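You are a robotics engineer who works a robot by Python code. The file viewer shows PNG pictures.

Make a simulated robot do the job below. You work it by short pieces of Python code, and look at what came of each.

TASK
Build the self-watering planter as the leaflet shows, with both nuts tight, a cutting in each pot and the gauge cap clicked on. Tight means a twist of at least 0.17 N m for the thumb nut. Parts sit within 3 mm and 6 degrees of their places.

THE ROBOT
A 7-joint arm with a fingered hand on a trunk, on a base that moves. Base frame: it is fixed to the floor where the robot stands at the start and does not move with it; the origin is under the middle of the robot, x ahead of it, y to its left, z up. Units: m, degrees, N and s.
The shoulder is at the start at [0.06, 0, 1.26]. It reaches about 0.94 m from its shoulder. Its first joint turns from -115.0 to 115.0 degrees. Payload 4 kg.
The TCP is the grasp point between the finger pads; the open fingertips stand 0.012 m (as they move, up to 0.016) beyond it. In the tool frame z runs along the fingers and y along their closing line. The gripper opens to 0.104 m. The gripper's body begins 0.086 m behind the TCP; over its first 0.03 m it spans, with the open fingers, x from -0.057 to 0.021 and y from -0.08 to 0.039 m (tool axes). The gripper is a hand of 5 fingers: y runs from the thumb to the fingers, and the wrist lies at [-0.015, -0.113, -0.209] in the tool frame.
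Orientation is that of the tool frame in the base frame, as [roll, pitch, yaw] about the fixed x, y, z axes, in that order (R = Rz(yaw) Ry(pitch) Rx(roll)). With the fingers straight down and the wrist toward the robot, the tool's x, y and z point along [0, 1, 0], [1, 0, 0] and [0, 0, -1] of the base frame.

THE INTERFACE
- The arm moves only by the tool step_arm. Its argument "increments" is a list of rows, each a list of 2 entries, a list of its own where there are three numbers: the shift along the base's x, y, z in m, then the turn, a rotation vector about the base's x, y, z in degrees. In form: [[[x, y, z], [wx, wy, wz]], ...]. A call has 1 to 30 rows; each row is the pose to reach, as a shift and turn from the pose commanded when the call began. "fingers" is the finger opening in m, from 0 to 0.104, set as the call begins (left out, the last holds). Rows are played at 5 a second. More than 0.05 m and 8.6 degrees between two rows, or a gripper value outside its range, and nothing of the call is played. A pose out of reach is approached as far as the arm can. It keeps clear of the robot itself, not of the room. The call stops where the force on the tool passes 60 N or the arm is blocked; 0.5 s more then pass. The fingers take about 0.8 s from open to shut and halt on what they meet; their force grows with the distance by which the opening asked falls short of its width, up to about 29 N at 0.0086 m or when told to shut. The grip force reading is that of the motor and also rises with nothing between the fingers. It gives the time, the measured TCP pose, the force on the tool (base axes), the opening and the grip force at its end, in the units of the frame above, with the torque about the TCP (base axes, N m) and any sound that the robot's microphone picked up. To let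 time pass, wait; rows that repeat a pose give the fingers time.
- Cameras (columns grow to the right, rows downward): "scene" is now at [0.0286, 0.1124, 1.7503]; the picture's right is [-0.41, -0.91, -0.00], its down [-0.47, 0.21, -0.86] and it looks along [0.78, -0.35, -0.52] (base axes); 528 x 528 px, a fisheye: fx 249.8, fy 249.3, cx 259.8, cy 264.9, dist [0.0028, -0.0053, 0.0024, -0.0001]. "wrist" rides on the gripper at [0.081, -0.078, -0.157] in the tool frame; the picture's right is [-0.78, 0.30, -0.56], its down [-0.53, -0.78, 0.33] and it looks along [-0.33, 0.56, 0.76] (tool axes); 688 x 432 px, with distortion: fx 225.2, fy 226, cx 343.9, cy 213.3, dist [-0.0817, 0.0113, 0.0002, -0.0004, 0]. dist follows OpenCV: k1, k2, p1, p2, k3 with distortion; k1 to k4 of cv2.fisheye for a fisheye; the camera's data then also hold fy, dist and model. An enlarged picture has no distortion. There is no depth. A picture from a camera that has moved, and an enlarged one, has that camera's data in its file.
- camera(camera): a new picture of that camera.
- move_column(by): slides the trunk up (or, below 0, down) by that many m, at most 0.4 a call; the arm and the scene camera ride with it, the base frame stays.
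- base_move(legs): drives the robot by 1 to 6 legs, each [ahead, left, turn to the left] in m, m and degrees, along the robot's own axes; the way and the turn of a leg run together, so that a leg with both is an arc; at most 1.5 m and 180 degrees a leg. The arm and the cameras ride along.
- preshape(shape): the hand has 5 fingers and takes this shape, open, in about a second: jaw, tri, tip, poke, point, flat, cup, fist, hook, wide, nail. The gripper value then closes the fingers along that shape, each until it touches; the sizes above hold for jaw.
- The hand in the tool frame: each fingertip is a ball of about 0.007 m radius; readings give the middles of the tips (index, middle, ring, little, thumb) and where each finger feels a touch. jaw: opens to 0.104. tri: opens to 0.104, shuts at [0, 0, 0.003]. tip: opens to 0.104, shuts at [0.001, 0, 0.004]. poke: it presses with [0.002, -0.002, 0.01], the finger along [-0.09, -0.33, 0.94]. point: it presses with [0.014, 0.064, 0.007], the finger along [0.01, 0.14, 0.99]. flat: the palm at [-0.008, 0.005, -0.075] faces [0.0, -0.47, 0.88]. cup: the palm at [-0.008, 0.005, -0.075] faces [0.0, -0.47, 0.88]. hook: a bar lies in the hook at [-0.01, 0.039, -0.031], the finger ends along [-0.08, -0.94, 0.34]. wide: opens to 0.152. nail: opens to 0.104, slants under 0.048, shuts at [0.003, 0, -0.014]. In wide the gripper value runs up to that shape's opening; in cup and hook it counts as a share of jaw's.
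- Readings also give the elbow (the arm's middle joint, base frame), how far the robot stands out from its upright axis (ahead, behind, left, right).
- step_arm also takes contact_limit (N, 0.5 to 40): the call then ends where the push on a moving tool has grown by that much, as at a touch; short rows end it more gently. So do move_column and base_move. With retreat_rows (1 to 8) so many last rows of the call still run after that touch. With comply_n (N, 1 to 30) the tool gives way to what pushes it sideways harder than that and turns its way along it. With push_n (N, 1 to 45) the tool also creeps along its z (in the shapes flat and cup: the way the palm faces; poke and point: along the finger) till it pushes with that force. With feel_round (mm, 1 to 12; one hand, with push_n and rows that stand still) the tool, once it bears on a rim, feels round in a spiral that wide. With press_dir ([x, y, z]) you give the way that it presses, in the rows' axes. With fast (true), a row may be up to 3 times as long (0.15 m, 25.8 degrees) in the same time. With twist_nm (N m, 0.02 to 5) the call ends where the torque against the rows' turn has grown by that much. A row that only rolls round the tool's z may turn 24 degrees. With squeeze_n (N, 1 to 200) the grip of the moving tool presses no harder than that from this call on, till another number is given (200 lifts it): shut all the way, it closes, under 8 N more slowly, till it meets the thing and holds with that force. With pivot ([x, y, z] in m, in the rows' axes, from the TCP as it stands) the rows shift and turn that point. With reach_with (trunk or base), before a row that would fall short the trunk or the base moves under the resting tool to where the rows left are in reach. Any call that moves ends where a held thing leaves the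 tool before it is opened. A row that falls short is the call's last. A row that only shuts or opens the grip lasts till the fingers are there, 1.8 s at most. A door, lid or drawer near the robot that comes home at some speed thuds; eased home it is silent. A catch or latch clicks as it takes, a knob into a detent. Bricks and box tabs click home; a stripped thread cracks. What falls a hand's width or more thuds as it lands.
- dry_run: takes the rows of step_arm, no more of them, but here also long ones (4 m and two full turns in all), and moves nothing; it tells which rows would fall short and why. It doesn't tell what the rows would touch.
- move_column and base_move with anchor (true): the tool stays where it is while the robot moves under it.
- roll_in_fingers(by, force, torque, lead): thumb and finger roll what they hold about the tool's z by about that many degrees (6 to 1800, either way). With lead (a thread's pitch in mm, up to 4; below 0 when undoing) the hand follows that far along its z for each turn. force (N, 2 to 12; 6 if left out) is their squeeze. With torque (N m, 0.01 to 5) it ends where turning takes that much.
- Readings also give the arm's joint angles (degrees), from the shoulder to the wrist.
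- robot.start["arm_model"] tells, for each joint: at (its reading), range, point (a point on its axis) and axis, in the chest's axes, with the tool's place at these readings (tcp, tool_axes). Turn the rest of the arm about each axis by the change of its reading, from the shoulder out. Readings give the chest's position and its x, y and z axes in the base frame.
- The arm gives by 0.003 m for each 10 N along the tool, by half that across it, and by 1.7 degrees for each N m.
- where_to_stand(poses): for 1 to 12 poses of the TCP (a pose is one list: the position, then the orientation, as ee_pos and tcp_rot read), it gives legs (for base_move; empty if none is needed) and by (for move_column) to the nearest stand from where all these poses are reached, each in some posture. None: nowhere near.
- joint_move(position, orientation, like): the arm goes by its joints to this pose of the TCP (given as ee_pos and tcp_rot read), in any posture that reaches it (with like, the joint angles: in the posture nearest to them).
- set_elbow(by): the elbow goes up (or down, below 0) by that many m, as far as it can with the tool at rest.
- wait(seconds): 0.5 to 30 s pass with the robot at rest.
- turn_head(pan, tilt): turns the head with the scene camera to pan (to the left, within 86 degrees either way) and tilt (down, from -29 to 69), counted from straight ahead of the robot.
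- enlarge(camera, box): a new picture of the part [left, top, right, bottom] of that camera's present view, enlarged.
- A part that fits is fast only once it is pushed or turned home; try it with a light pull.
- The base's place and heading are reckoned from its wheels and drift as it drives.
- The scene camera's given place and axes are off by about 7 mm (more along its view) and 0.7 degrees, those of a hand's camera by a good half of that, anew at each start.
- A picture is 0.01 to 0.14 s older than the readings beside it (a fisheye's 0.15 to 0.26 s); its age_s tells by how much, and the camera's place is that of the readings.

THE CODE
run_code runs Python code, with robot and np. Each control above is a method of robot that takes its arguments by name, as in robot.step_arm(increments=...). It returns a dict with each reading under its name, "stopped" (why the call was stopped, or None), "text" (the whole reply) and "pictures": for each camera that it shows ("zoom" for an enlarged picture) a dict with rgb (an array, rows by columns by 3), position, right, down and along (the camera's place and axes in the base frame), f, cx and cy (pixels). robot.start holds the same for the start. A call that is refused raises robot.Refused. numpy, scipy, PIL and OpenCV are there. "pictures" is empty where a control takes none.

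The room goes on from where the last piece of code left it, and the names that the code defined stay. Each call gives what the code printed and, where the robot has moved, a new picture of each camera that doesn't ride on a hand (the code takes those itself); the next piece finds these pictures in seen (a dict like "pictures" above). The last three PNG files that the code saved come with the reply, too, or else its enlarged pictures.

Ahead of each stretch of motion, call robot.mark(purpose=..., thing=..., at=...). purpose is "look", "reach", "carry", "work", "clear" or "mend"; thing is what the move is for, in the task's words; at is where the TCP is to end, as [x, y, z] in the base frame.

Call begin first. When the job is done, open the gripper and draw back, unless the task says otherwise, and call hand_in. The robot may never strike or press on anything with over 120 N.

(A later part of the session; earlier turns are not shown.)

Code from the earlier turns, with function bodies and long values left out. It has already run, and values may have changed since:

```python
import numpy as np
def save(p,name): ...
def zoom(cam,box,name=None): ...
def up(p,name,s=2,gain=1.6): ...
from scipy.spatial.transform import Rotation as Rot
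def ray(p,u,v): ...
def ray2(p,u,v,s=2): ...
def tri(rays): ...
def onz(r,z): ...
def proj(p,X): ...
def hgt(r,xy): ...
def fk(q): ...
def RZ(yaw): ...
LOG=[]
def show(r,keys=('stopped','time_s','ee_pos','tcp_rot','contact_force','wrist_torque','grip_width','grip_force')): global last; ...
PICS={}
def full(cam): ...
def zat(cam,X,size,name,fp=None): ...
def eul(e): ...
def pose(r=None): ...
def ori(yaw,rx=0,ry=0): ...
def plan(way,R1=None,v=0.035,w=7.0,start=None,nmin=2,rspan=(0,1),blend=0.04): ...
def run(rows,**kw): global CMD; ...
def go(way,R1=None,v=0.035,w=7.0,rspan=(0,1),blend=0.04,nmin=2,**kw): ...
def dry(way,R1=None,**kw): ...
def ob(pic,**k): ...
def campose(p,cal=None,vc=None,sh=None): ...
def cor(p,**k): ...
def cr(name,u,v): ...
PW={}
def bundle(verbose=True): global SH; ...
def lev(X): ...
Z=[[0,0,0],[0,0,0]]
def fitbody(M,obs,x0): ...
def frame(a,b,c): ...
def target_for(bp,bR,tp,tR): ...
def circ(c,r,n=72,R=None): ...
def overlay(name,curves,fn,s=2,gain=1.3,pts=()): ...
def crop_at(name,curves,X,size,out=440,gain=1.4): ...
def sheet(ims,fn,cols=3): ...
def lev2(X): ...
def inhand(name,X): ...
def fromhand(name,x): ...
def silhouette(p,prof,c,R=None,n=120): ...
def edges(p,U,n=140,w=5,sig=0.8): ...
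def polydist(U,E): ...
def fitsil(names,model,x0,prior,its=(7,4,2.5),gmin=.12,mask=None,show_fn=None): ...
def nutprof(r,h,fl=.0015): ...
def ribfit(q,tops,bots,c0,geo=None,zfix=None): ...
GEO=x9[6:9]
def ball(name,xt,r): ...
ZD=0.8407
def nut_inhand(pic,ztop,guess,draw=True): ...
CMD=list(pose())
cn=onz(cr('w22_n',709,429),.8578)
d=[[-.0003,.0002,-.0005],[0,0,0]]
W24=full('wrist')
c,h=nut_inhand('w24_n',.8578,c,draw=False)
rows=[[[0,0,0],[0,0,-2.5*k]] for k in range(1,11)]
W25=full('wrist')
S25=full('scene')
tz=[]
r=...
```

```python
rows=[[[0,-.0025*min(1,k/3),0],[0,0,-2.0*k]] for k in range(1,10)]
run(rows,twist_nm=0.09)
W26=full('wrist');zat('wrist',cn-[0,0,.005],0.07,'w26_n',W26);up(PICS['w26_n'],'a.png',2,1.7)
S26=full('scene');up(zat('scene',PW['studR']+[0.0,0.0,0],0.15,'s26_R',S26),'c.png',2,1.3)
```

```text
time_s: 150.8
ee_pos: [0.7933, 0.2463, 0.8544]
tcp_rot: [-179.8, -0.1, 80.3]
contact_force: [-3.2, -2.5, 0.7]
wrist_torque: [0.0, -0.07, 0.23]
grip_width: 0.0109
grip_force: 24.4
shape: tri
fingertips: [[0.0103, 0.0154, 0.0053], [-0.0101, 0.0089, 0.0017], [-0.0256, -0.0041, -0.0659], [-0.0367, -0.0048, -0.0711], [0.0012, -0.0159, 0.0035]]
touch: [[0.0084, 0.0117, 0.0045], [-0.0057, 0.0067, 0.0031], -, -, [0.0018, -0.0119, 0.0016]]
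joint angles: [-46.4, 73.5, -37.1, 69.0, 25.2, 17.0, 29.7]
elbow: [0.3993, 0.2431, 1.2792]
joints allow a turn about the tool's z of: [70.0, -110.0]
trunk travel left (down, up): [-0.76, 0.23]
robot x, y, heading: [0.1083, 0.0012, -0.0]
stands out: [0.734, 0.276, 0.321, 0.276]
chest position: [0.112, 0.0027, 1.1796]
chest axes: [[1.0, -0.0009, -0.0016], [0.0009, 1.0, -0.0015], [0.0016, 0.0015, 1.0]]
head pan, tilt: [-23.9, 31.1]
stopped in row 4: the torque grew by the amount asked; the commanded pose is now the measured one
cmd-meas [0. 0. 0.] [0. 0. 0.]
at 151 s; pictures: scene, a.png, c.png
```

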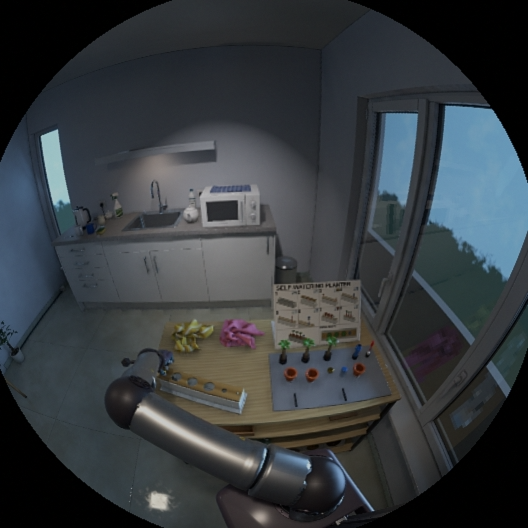

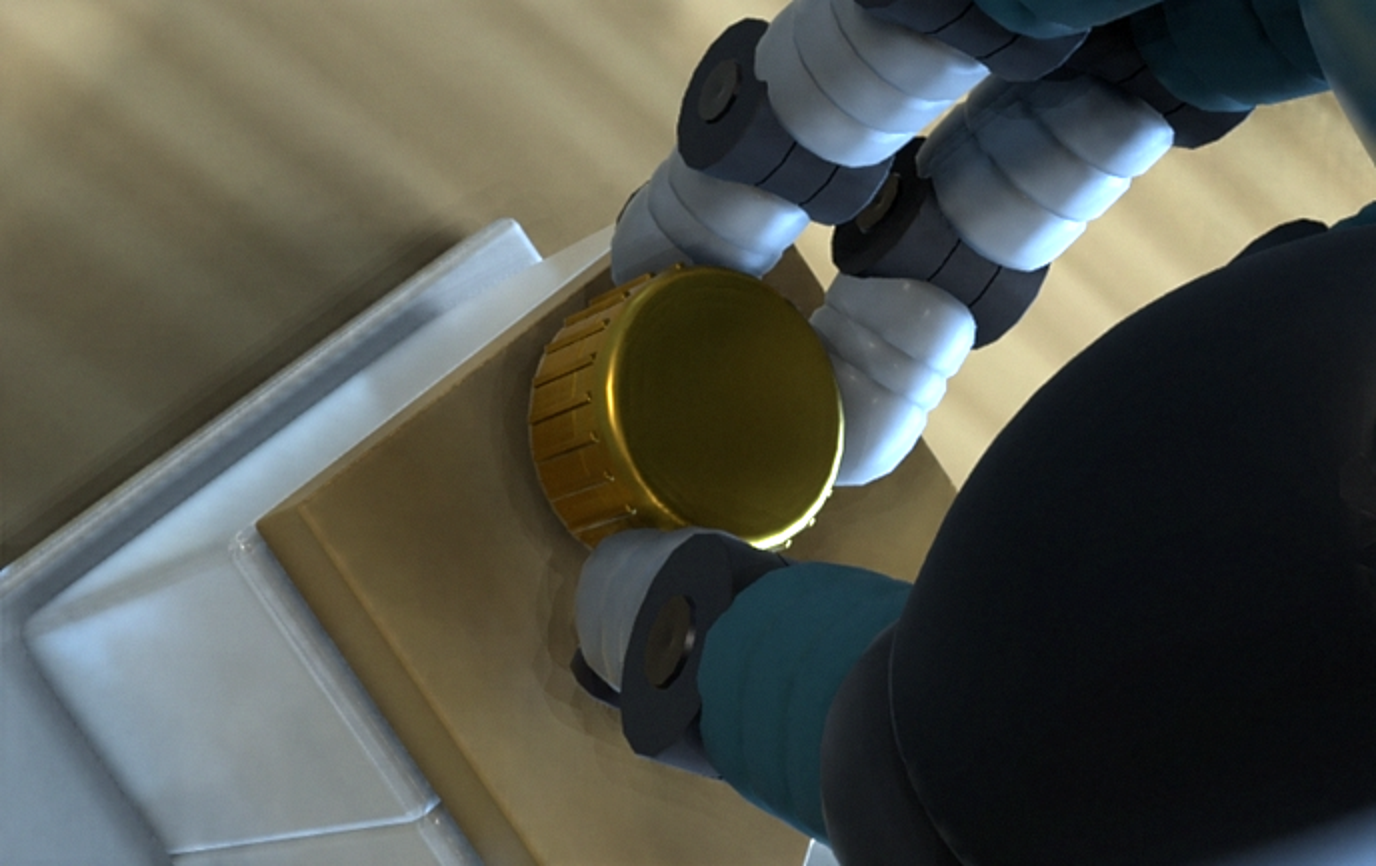

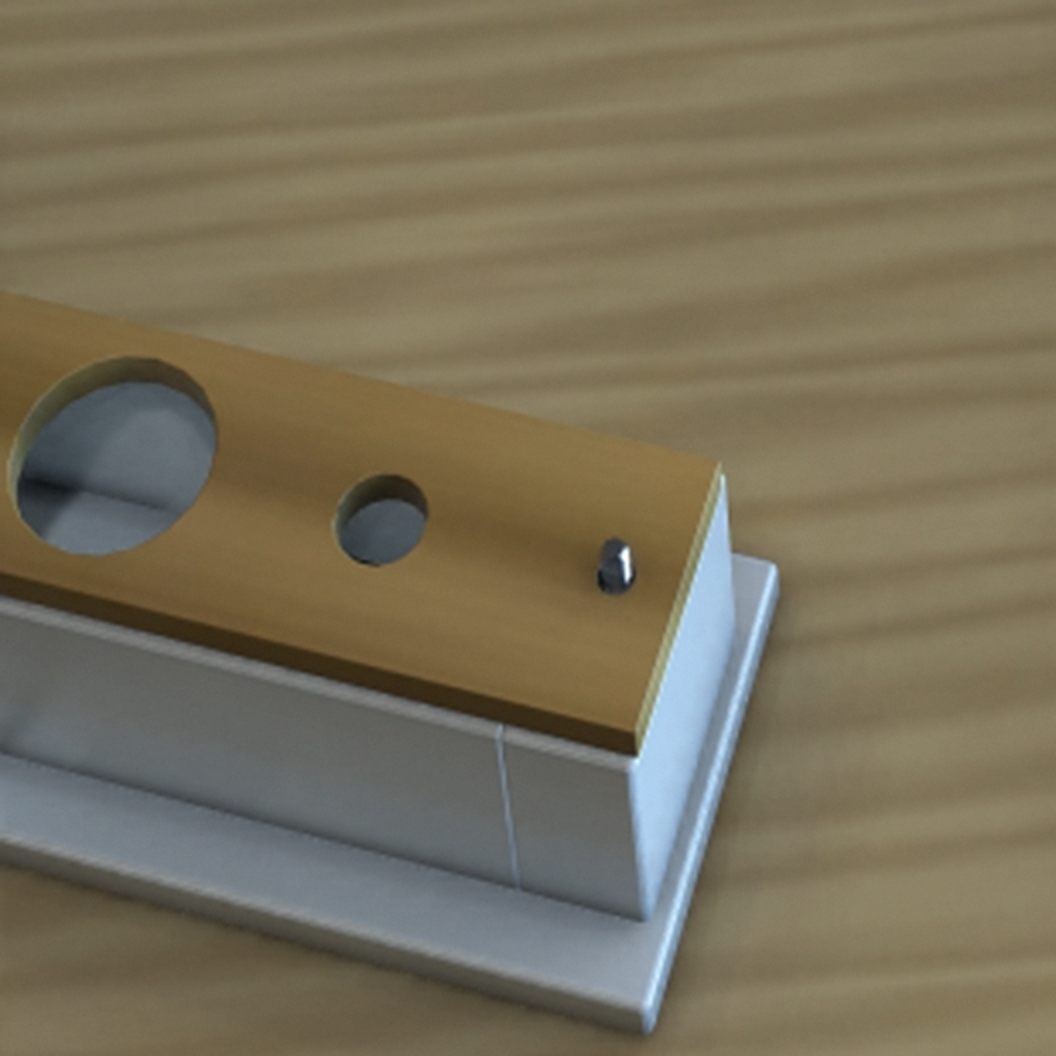

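```python
robot.mark(purpose='clear',thing='thumb nut',at=[.793,.246,.89])
run([Z,Z],fingers=0.040)
ims=[crop_at('w4_cut3',[],[.648,-.435,.835],.16,out=660),crop_at('w9_cut1',[],[.722,-.248,.835],.16,out=660),crop_at('w2_d',[],[.685,-.342,.835],.16,out=660),crop_at('w2_c',[],[.648,-.435,.835],.16,out=660)]
QC=[i.q for i in ims];sheet(ims,'a.png',2)
ims=[crop_at('s1_d',[],[.648,-.435,.835],.16,out=440),crop_at('s1_d',[],[.685,-.342,.835],.16,out=440),crop_at('s1_d',[],[.722,-.248,.835],.16,out=440)]
QS=[i.q for i in ims];sheet(ims,'b.png',3)
```

```text
time_s: 152.4
ee_pos: [0.7943, 0.2464, 0.8546]
tcp_rot: [-179.8, -0.1, 80.0]
contact_force: [0.3, -0.2, -1.0]
mean force: [-0.76, -0.55, 0.41]
wrist_torque: [0.02, 0.0, -0.03]
grip_width: 0.0416
grip_force: 0.0
shape: tri
fingertips: [[0.0085, 0.0278, 0.0035], [-0.0088, 0.0274, 0.0042], [-0.0256, -0.0074, -0.0559], [-0.0365, -0.0076, -0.0621], [-0.0008, -0.0281, 0.0024]]
joint angles: [-46.5, 73.6, -37.3, 68.8, 25.2, 17.2, 30.0]
elbow: [0.4031, 0.2428, 1.2784]
joints allow a turn about the tool's z of: [70.0, -110.0]
trunk travel left (down, up): [-0.76, 0.23]
robot x, y, heading: [0.1083, 0.0011, -0.1]
stands out: [0.747, 0.276, 0.322, 0.276]
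chest position: [0.1123, 0.0031, 1.1795]
chest axes: [[1.0, -0.001, -0.0019], [0.001, 1.0, -0.0019], [0.0019, 0.0019, 1.0]]
head pan, tilt: [-23.9, 31.1]
cmd-meas [-1.  -0.1 -0.2] [ 0.  -0.   0.3]
at 152 s; pictures: scene, a.png, b.png
```

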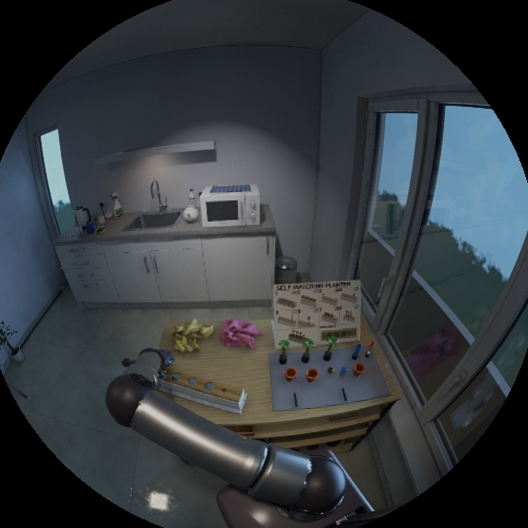

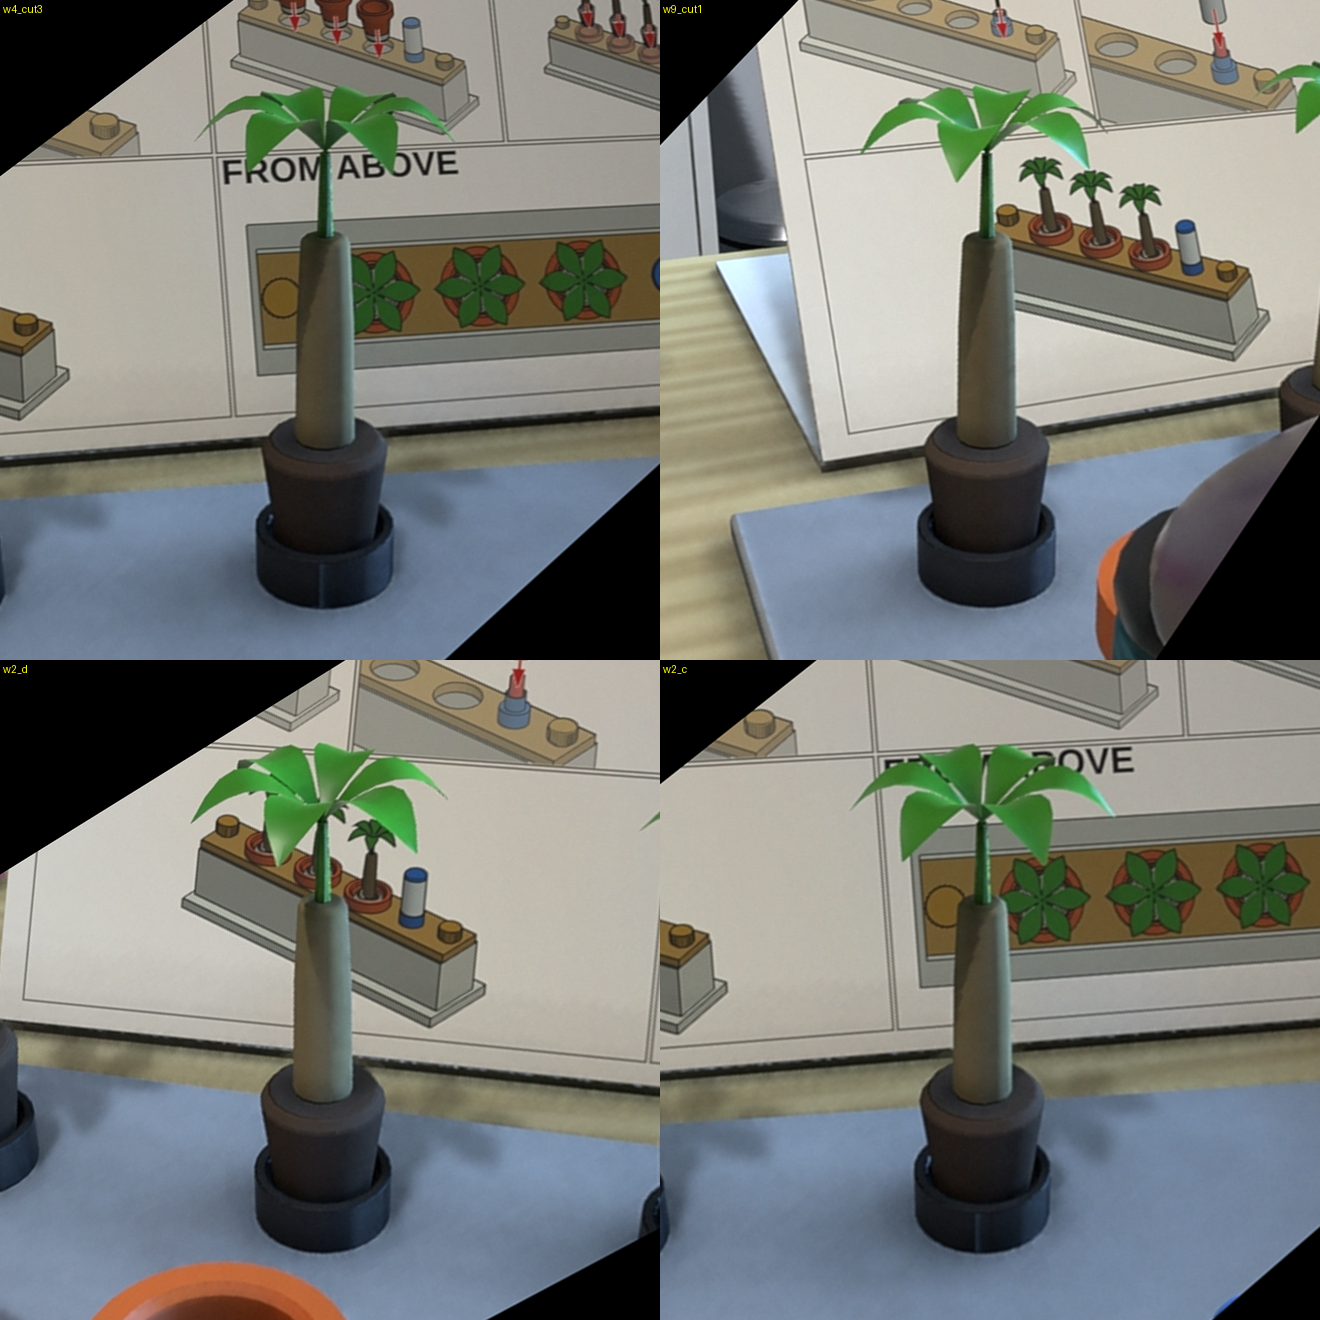

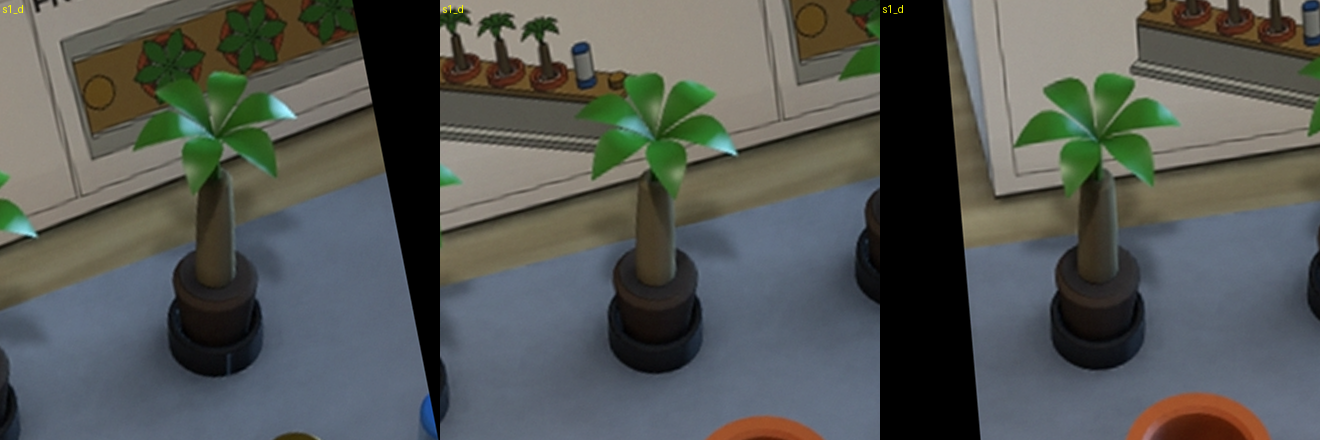

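```python
ZM=.7663
CUT={}
for nm,q,qs,w,s in(('cut3',QC[0],QS[0],dict(base=(325,570),plug=(325,437),trunk=(326,238),fork=(326,148),top=(326,88)),dict(base=(215,340),plug=(215,274),fork=(215,139))),
                    ('cut1',QC[1],QS[2],dict(base=(326,568),plug=(326,436),trunk=(327,238),fork=(327,148),top=(327,88)),dict(base=(217,333),plug=(217,270),fork=(217,141))),
                    ('cut2',QC[2],QS[1],dict(base=(323,553),plug=(323,428),trunk=(323,241),fork=(323,158),top=(323,88)),dict(base=(215,337),plug=(215,272),fork=(215,140)))):
    b=onz(ray(q,*w['base']),ZM);CUT[nm]=b
    print(nm,b,onz(ray(qs,*s['base']),ZM),{k:round(float(hgt(ray(q,*v),b)[2]),4) for k,v in w.items()},tri([ray(q,*w['plug']),ray(qs,*s['plug'])])[0],tri([ray(q,*w['fork']),ray(qs,*s['fork'])])[0])
n2=PW['nut2'];print(n2,PW['cap'])
for yaw in(45,55,68,80):
    R=ori(yaw);print(yaw,{k:np.round(R.inv().apply(v-[n2[0],n2[1],.781])[:2]*1e3) for k,v in dict(cut3=CUT['cut3'],cut2=CUT['cut2'],cap=PW['cap'],pot2=PW['pot2']).items()})
sR=onz(cr('s26_R',615,546),.8499);print('right stud',sR)
```

```text
cut3 [ 0.649  -0.4342  0.7663] [ 0.649  -0.4335  0.7663] {'base': 0.7663, 'plug': 0.8056, 'trunk': 0.8581, 'fork': 0.8797, 'top': 0.8935} [ 0.6485 -0.4335  0.8058] [ 0.6478 -0.4333  0.8799]
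cut1 [ 0.7239 -0.2483  0.7663] [ 0.7224 -0.2472  0.7663] {'base': 0.7663, 'plug': 0.8052, 'trunk': 0.8579, 'fork': 0.8799, 'top': 0.8939} [ 0.7216 -0.2466  0.8066] [ 0.721  -0.2464  0.8809]
cut2 [ 0.6851 -0.3403  0.7663] [ 0.6855 -0.3402  0.7663] {'base': 0.7663, 'plug': 0.8064, 'trunk': 0.859, 'fork': 0.88, 'top': 0.8968} [ 0.6854 -0.3402  0.806 ] [ 0.6853 -0.3404  0.8798]
[ 0.5799 -0.4026  0.7838] [ 0.5371 -0.438   0.8151]
45 {'cut3': array([27., 71.]), 'cut2': array([118.,  30.]), 'cap': array([-55.,  -5.]), 'pot2': array([ 71., -69.])}
55 {'cut3': array([14., 75.]), 'cut2': array([111.,  50.]), 'cap': array([-54., -15.]), 'pot2': array([ 82., -56.])}
68 {'cut3': array([-3., 76.]), 'cut2': array([97., 74.]), 'cap': array([-49., -26.]), 'pot2': array([ 93., -36.])}
80 {'cut3': array([-19.,  74.]), 'cut2': array([80., 93.]), 'cap': array([-42., -36.]), 'pot2': array([ 98., -16.])}
right stud [0.6072 0.0002 0.8499]
at 152 s; pictures: none, as the robot has not moved
```

```python
R2=ori(55);yh=R2.apply([0,1,0]);g=np.r_[n2[:2],.7815]-R2.apply([0,.0005,0])
way=[CMD[0]+[0,0,.06],[.56,-.25,.925],g-.03*yh+[0,0,.10],g-.025*yh+[0,0,.045],g+[0,0,.024]]
dry(way,R2,v=.04,blend=.05)
robot.mark(purpose='reach',thing='thumb nut',at=[float(v) for v in g])
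rows=plan(way,R2,v=.04,blend=.05,rspan=(.05,.8));print(len(rows),max(np.linalg.norm(np.diff([r[0] for r in rows],axis=0),axis=1)))
run(rows)
W27=full('wrist');zat('wrist',n2+[0,0,.005],0.09,'w27_n',W27)
c,h=nut_inhand('w27_n',.7838,n2,draw=False);print(c,h*1e3);up(W27,'a.png',2,1.4)
```

```text
every row is in reach
fingertips at the last pose, as now bent (base frame): [[0.607, -0.411, 0.802], [0.598, -0.426, 0.802], [0.56, -0.419, 0.862], [0.552, -0.427, 0.868], [0.557, -0.386, 0.803]]
26 0.037874094260819904
time_s: 158.9
ee_pos: [0.5798, -0.4019, 0.8064]
tcp_rot: [179.7, -0.3, 54.8]
contact_force: [0.2, 0.7, -0.6]
wrist_torque: [0.03, 0.02, -0.01]
grip_width: 0.0416
grip_force: 0.1
shape: tri
fingertips: [[0.0085, 0.0278, 0.0035], [-0.0088, 0.0274, 0.0042], [-0.0259, -0.0066, -0.0546], [-0.0365, -0.0076, -0.0621], [-0.0008, -0.0281, 0.0024]]
joint angles: [52.4, 64.3, 4.9, 90.7, -28.2, -12.3, 13.1]
elbow: [0.3625, -0.2503, 1.3317]
joints allow a turn about the tool's z of: [170.0, -140.0]
trunk travel left (down, up): [-0.76, 0.23]
robot x, y, heading: [0.1083, 0.0011, -0.1]
stands out: [0.523, 0.276, 0.276, 0.466]
chest position: [0.1122, -0.0013, 1.1805]
chest axes: [[1.0, -0.001, -0.0013], [0.001, 1.0, 0.0009], [0.0013, -0.0009, 1.0]]
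head pan, tilt: [-23.9, 31.1]
cmd-meas [-0.3088 -0.4237 -0.9   ] [-0.0729  0.4179  0.2008]
[ 0.5794 -0.4028  0.7838] [-1.1081  0.1127 22.5954]
at 159 s; pictures: scene, a.png
```

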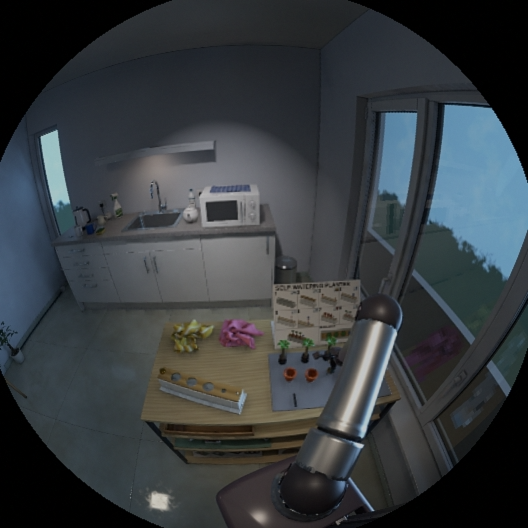

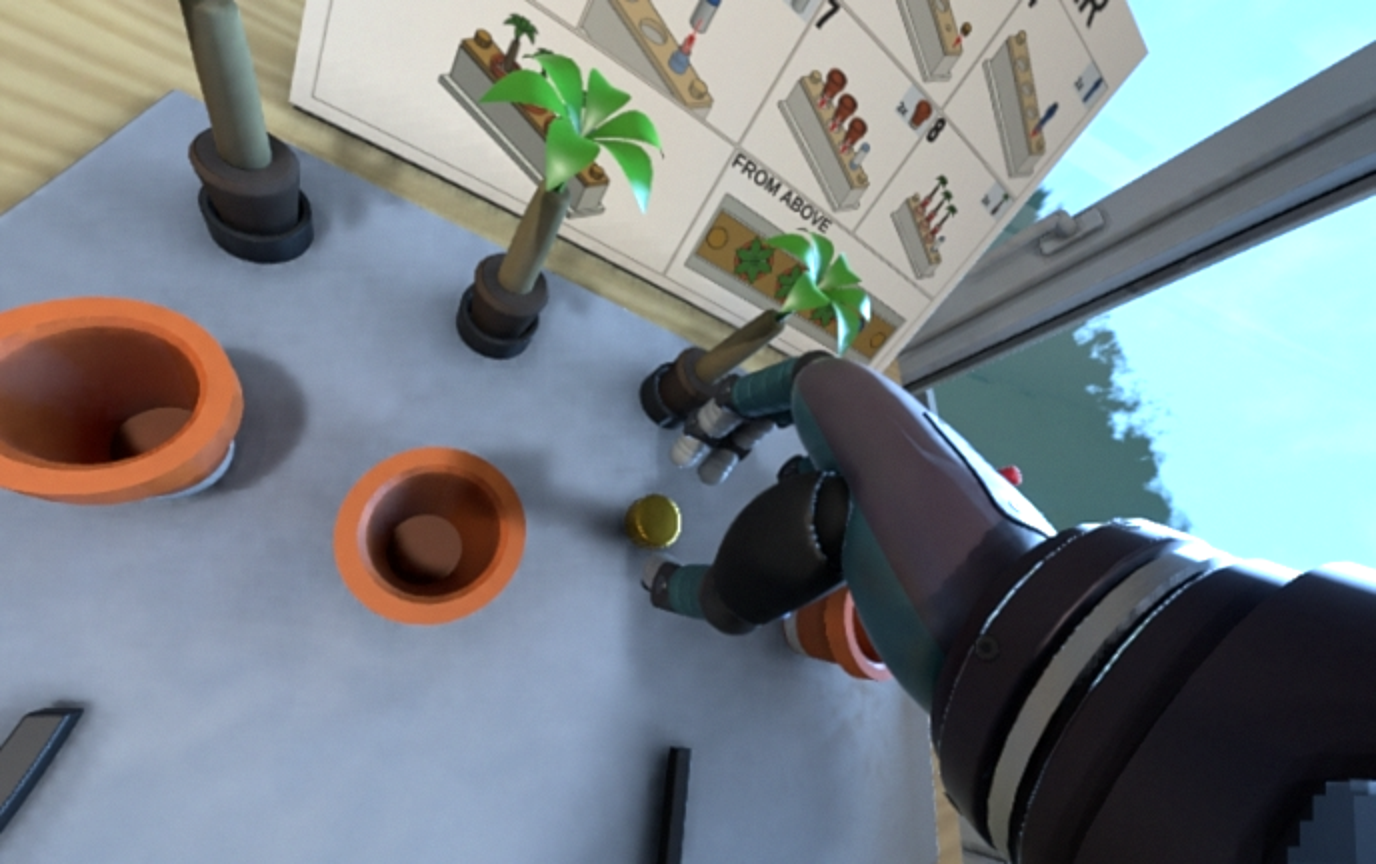

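```python
zat('wrist',[.582,-.303,.80],0.09,'w27_pot2',W27);zat('wrist',[.625,-.228,.80],0.09,'w27_pot1',W27);zat('wrist',[.685,-.34,.83],0.16,'w27_cut2',W27)
S27=full('scene');zat('scene',[.775,.225,.84],0.16,'s27_L',S27);zat('scene',[.64,.045,.84],0.17,'s27_R',S27)
robot.mark(purpose='reach',thing='thumb nut',at=[.5795,-.4025,.7812])
go([CMD[0]+[-.0002,-.0004,-0.0245]],v=.010)
run([Z],fingers=0.0,squeeze_n=10)
W28=full('wrist');zat('wrist',n2-[0,0,.005],0.06,'w28_n',W28)
c,h=nut_inhand('w28_n',.7838,n2,draw=False);print(c,h*1e3)
im=crop_at('w28_n',[],c-[0,0,.009],.036,out=660,gain=2.2);Q28=im.q;im.save('a.png');c28=c
up(PICS['s27_L'],'b.png',2,1.3);up(PICS['s27_R'],'c.png',2,1.3)
```

```text
time_s: 160.2
ee_pos: [0.5802, -0.4031, 0.7821]
tcp_rot: [179.8, -0.3, 54.9]
contact_force: [0.0, -0.8, -0.1]
wrist_torque: [0.0, 0.02, 0.05]
grip_width: 0.0416
grip_force: 0.0
shape: tri
fingertips: [[0.0085, 0.0278, 0.0035], [-0.0088, 0.0274, 0.0042], [-0.0259, -0.0066, -0.0546], [-0.0365, -0.0076, -0.0621], [-0.0008, -0.0281, 0.0024]]
joint angles: [51.6, 68.0, 3.8, 88.5, -27.5, -14.1, 12.8]
elbow: [0.3708, -0.2544, 1.3106]
joints allow a turn about the tool's z of: [160.0, -20.0]
trunk travel left (down, up): [-0.76, 0.23]
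robot x, y, heading: [0.1083, 0.0011, -0.1]
stands out: [0.523, 0.276, 0.276, 0.467]
chest position: [0.1123, -0.0013, 1.1805]
chest axes: [[1.0, -0.001, -0.0014], [0.001, 1.0, 0.001], [0.0014, -0.001, 1.0]]
head pan, tilt: [-23.9, 31.1]
cmd-meas [-0.9088  0.3763 -1.1   ] [-0.1307  0.336   0.1005]
time_s: 161.9
ee_pos: [0.5801, -0.4031, 0.7819]
tcp_rot: [179.8, -0.5, 54.8]
contact_force: [0.4, -0.2, 0.3]
mean force: [-0.12, -0.01, -0.14]
wrist_torque: [0.0, -0.02, -0.01]
grip_width: 0.0174
grip_force: 10.5
shape: tri
fingertips: [[0.0087, 0.0144, 0.0039], [-0.0088, 0.0133, 0.004], [-0.0249, -0.0067, -0.0586], [-0.036, -0.0078, -0.0652], [-0.0002, -0.0178, 0.002]]
touch: [[0.0073, 0.0091, 0.0036], [-0.0066, 0.01, 0.0037], -, -, [-0.0003, -0.0136, 0.002]]
joint angles: [51.5, 68.0, 3.8, 88.5, -27.4, -14.1, 12.8]
elbow: [0.3708, -0.2544, 1.3106]
joints allow a turn about the tool's z of: [160.0, -20.0]
trunk travel left (down, up): [-0.76, 0.23]
robot x, y, heading: [0.1083, 0.0011, -0.1]
stands out: [0.514, 0.276, 0.276, 0.466]
chest position: [0.1123, -0.0013, 1.1805]
chest axes: [[1.0, -0.001, -0.0013], [0.0011, 1.0, 0.001], [0.0013, -0.001, 1.0]]
head pan, tilt: [-23.9, 31.1]
cmd-meas [-0.8088  0.3763 -0.9   ] [-0.2941  0.4511  0.2009]
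[ 0.5786 -0.4032  0.7838] [-0.9154 -1.2208 -1.9123]
at 162 s; pictures: scene, a.png, b.png, c.png
```

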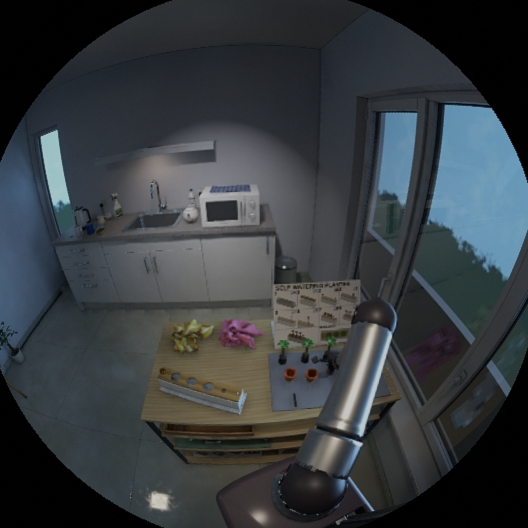

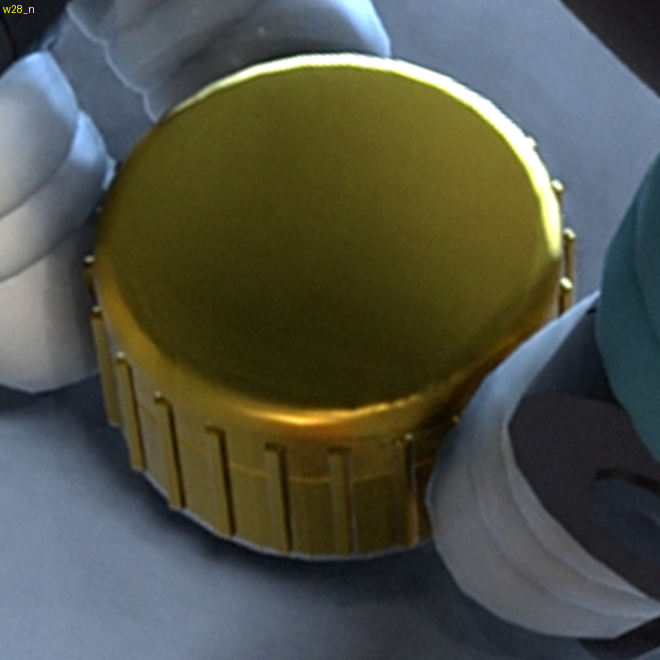

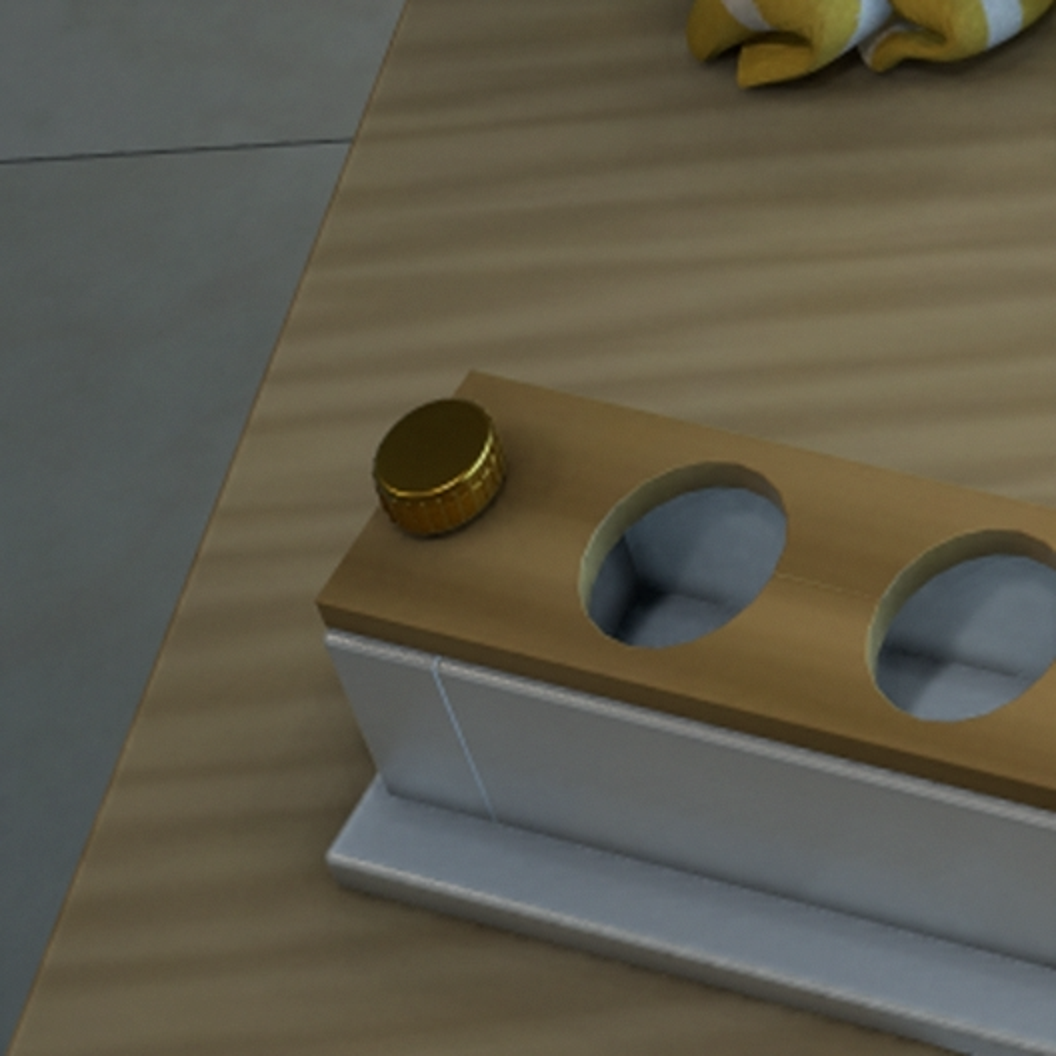

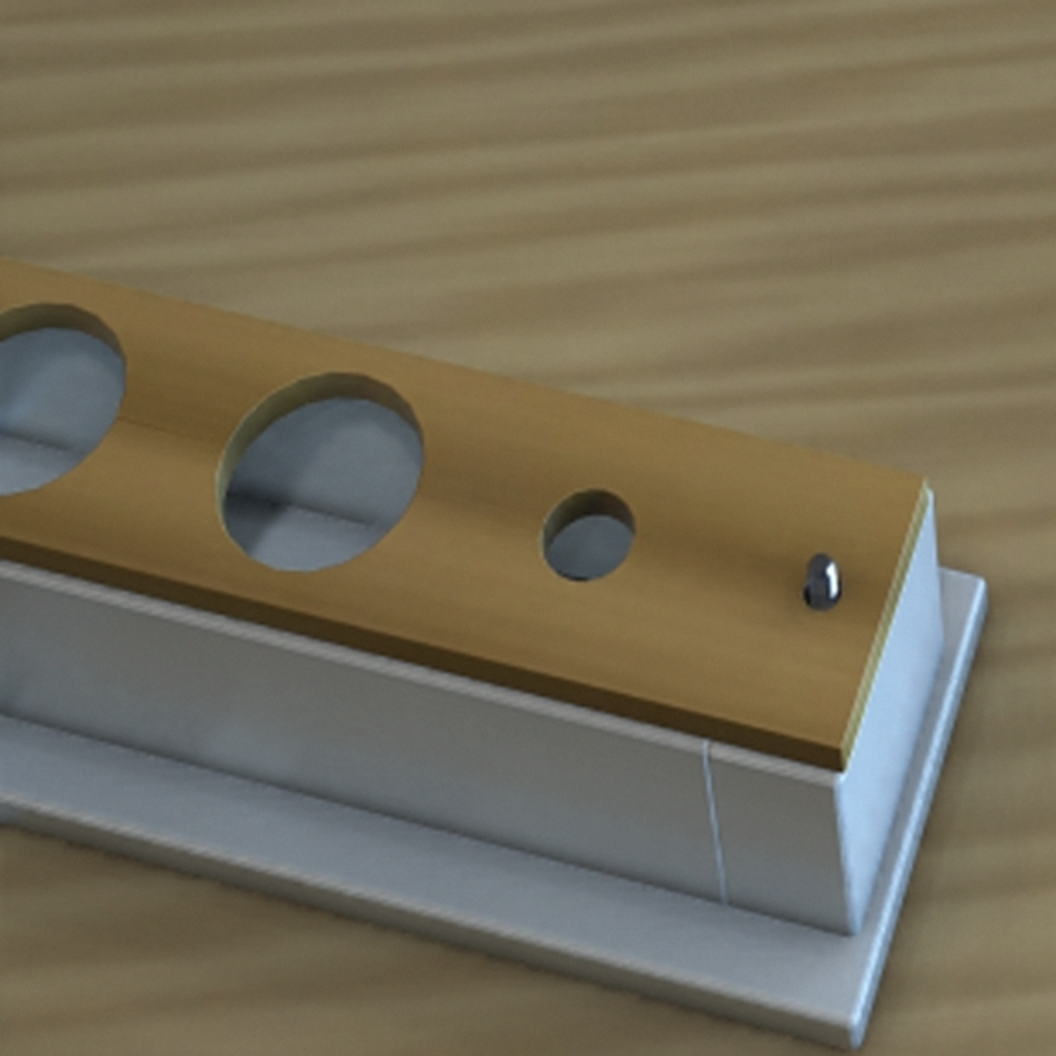

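```python
sR=onz(cr('s27_R',821,562),.8499);print(sR)
d=[float(v) for v in np.r_[sR[:2],.862]-CMD[0]]
for y0 in(170,200):
    rows=[[[0,0,.12],[0,0,0]],[[d[0],d[1],.12],[0,0,y0-55]],[d,[0,0,y0-55]]]+[[d,[0,0,y0-55-30*k]] for k in range(1,11)]
    try: print(y0,robot.dry_run(increments=rows)['text'])
    except Exception as e: print(e)
```

```text
[0.6071 0.0006 0.8499]
170 every row is in reach
fingertips at the last pose, as now bent (base frame): [[0.591, 0.003, 0.858], [0.603, 0.016, 0.858], [0.629, 0.015, 0.921], [0.637, 0.023, 0.927], [0.621, -0.011, 0.86]]
200 every row is in reach
fingertips at the last pose, as now bent (base frame): [[0.592, -0.006, 0.858], [0.596, 0.012, 0.858], [0.619, 0.024, 0.921], [0.622, 0.035, 0.927], [0.625, -0.003, 0.86]]
at 162 s; pictures: scene
```

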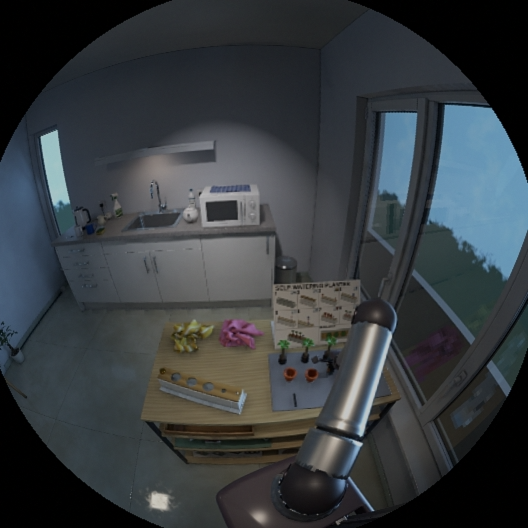

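```python
R3=ori(180);t=np.r_[sR[:2],.891]-R3.apply([-.0005,-.001,0])
p=CMD[0]
way=[p+[0,0,.035],p-.035*yh+[0,0,.11],[.56,-.12,.91],t+[0,0,.012],t]
robot.mark(purpose='carry',thing='thumb nut',at=[float(t[0]),float(t[1]),.861])
rows=plan(way,R3,v=.035,w=7.6,blend=.05,rspan=(.2,.97));print(len(rows),np.abs(np.diff([r[1][2] for r in rows])).max())
run(rows)
W29=full('wrist');up(W29,'a.png',2,1.3)
up(zat('wrist',sR+[0,0,.015],0.08,'w29_n',W29),'b.png',2,1.5)
c29=fromhand('w29_n',inhand('w28_n',c28))
im=crop_at('w29_n',[],c29-[0,0,.009],.036,out=660,gain=2.2);Q29=im.q;im.save('c.png')
```

```text
27 7.336798062850562
time_s: 167.8
ee_pos: [0.6066, 0.0014, 0.8908]
tcp_rot: [179.7, -0.5, 179.6]
contact_force: [0.0, 0.3, 0.5]
wrist_torque: [-0.04, 0.0, 0.02]
grip_width: 0.0158
grip_force: 10.1
shape: tri
fingertips: [[0.0087, 0.0127, 0.0047], [-0.0081, 0.0125, 0.0034], [-0.025, -0.0043, -0.0662], [-0.0367, -0.0045, -0.0708], [-0.0005, -0.0193, 0.0028]]
touch: [[0.0072, 0.0087, 0.0031], [-0.0063, 0.0093, 0.0031], -, -, [0.0001, -0.0141, 0.002]]
joint angles: [60.5, 90.2, 76.0, 95.0, -55.7, 58.3, -69.2]
elbow: [0.3423, -0.3032, 1.1825]
joints allow a turn about the tool's z of: [40.0, -130.0]
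trunk travel left (down, up): [-0.76, 0.23]
robot x, y, heading: [0.1083, 0.0011, -0.1]
stands out: [0.567, 0.276, 0.276, 0.38]
chest position: [0.1121, 0.0007, 1.186]
chest axes: [[1.0, -0.001, -0.0015], [0.001, 1.0, 0.0004], [0.0015, -0.0004, 1.0]]
head pan, tilt: [-23.9, 31.1]
cmd-meas [-0.016   0.1607  0.2   ] [-0.3017 -0.4989  0.4013]
at 168 s; pictures: scene, a.png, b.png, c.png
```

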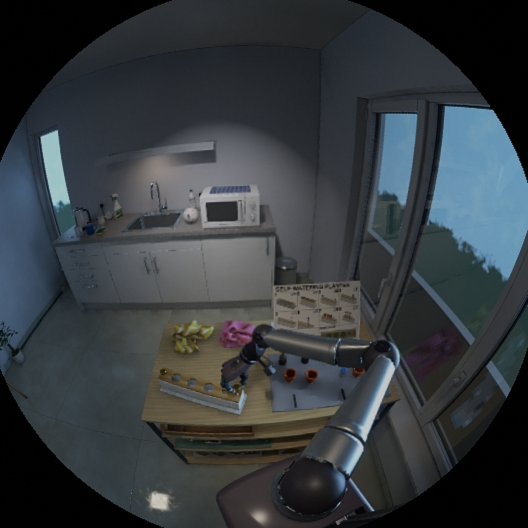

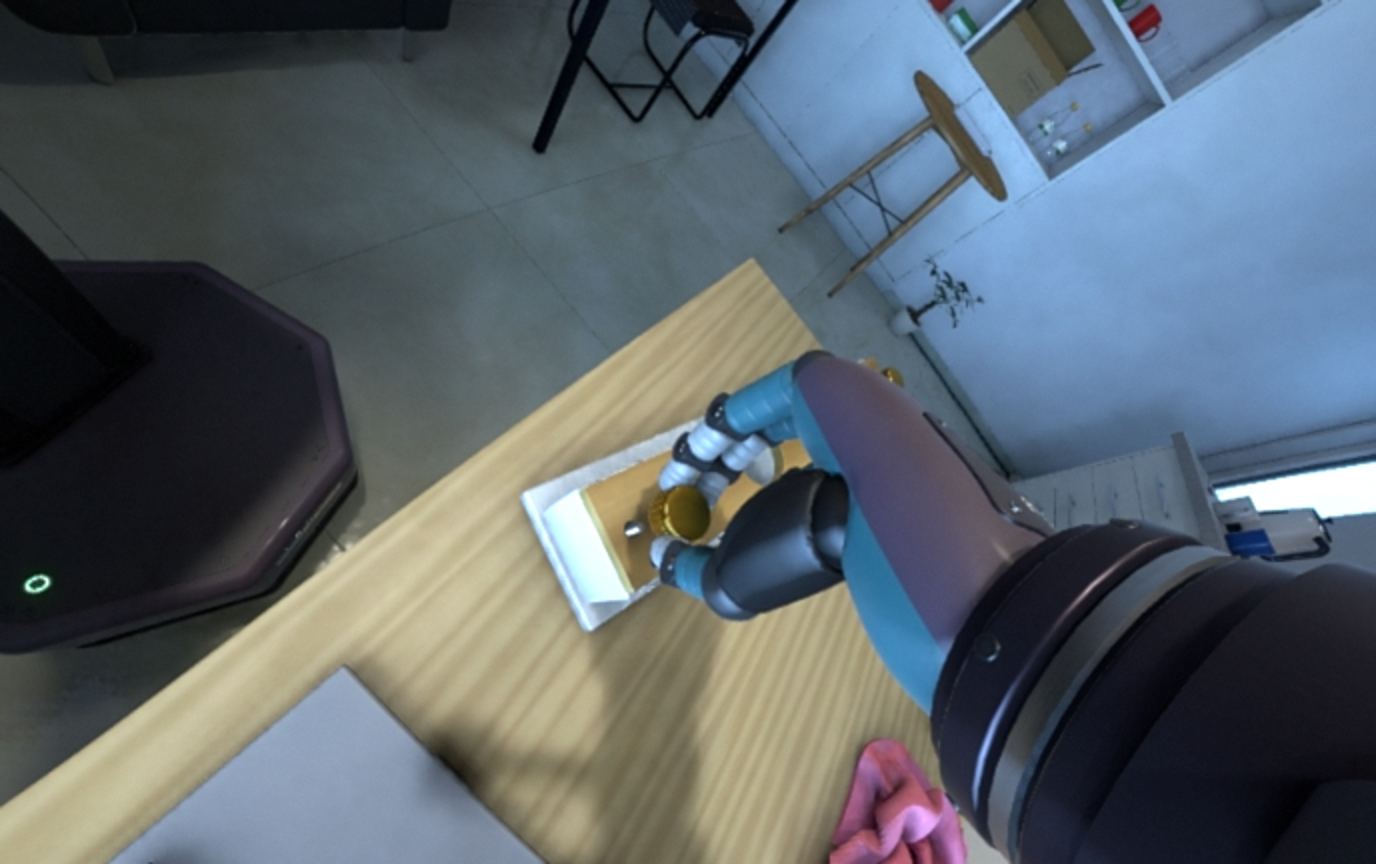

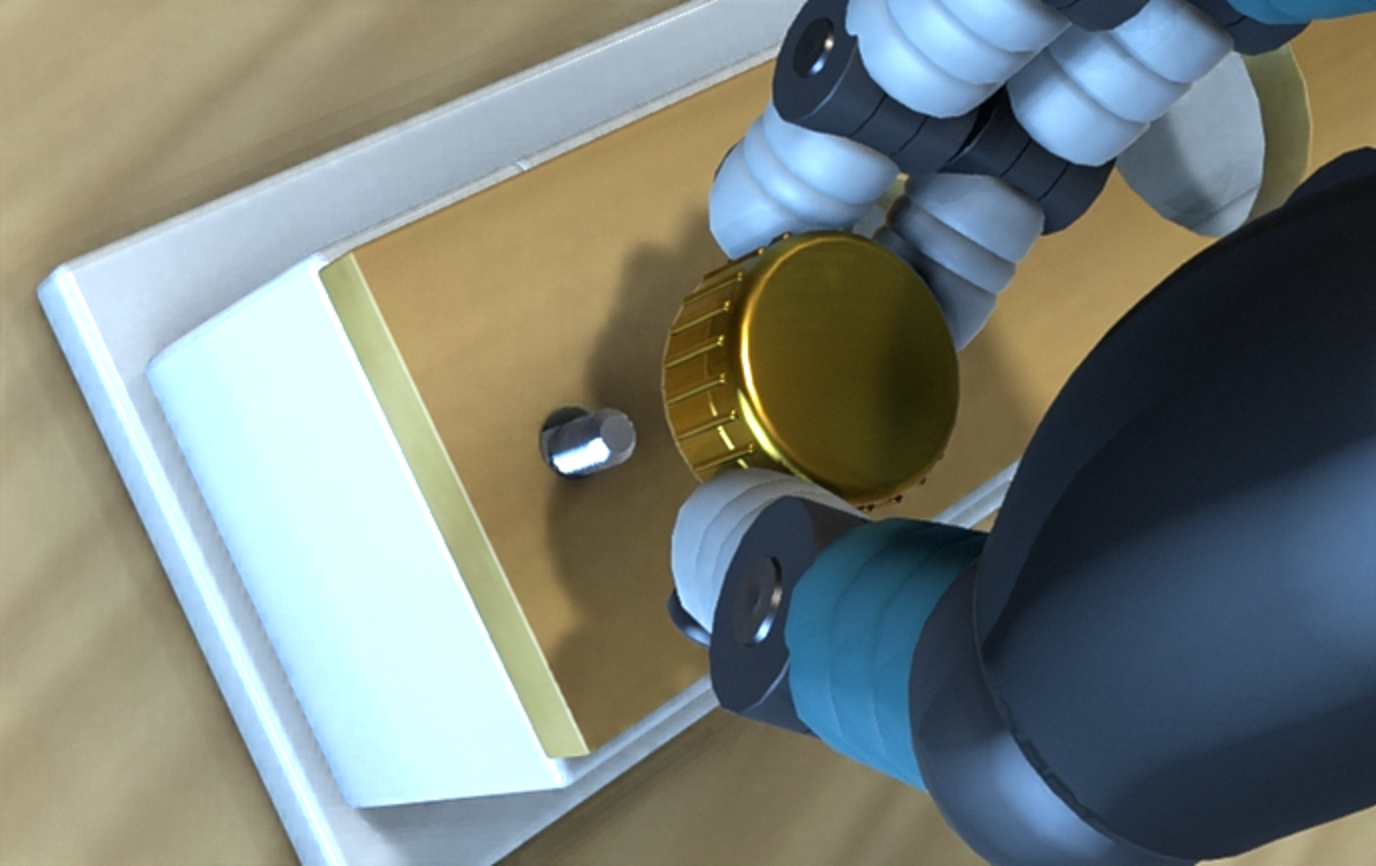

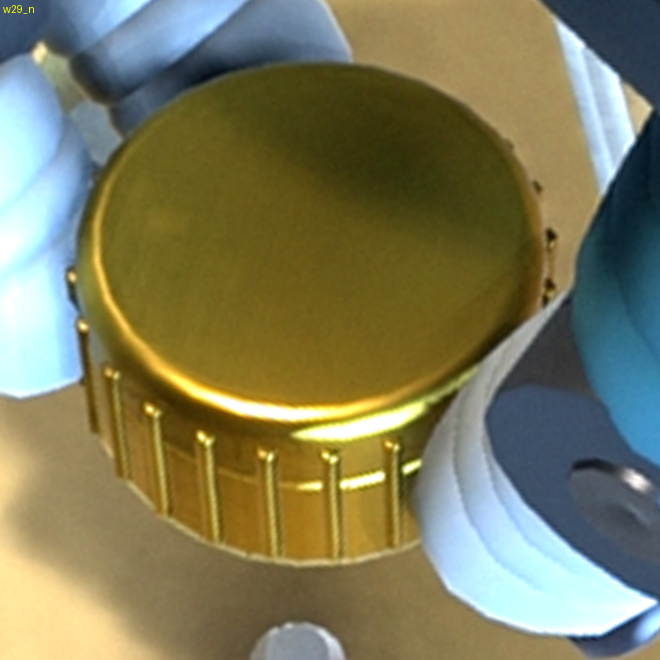

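```python
t29={0:(331,457),-1:(267,456),-2:(205,439),-3:(152,411),-4:(111,372),-5:(82,326),-6:(71,276),1:(392,446),5:(549,288),6:(550,236),7:(537,187)}
b29={0:(336,558),-1:(274,556),-2:(215,542),-3:(163,514),-4:(122,477),-5:(94,431),1:(396,547)}
x29=ribfit(Q29,t29,b29,c29,GEO);Rn=Rot.from_rotvec([x29[3],x29[4],0])
print('top',x29[:3],'in hand',inhand('w29_n',x29[:3])*1e3,'tilt',np.degrees(x29[3:5]))
st=onz(cr('w29_n',617,433),.8499);print('stud',st)
nb=x29[:3]+Rn.apply([0,0,-.0173]);print('stud-bottom',(st-nb)*1e3)
S29=full('scene');zat('scene',sR+[0,0,.015],0.10,'s29_n',S29)
overlay('s29_n',[circ(x29[:3]-[0,0,.0012],.0127,36,Rn),circ(x29[:3]-[0,0,.0115],.0127,36,Rn),circ(st,.002,12)],'a.png')
for n,uv in dict(nr=(353,251),fr=(589,754)).items(): print(n,onz(cr('w29_n',*uv),ZD),onz(cr('s27_R',*{'nr':(841,749),'fr':(925,478)}[n]),ZD))
for tot in(120,180,240):
    print(tot,robot.dry_run(increments=[[[0,0,-.03],[0,0,0]]]+[[[0,0,-.03],[0,0,-20*k]] for k in range(1,tot//20+1)])['text'].split('\n')[0])
```

```text
rms px 1.0942519137526385 sd [0.1154 0.1138 0.2462] [0.1886 0.1846]
top [0.6069 0.0009 0.8918] in hand [-0.2549 -0.4752 -1.0431] tilt [-0.5401 -1.1353]
stud [0.6054 0.001  0.8499]
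stud-bottom [ -1.8212   0.241  -24.6425]
nr [0.5738 0.008  0.8407] [0.5747 0.0079 0.8407]
fr [ 0.6191 -0.027   0.8407] [ 0.6203 -0.0268  0.8407]
120 every row is in reach
180 every row is in reach
240 every row is in reach
at 168 s; pictures: scene, a.png
```

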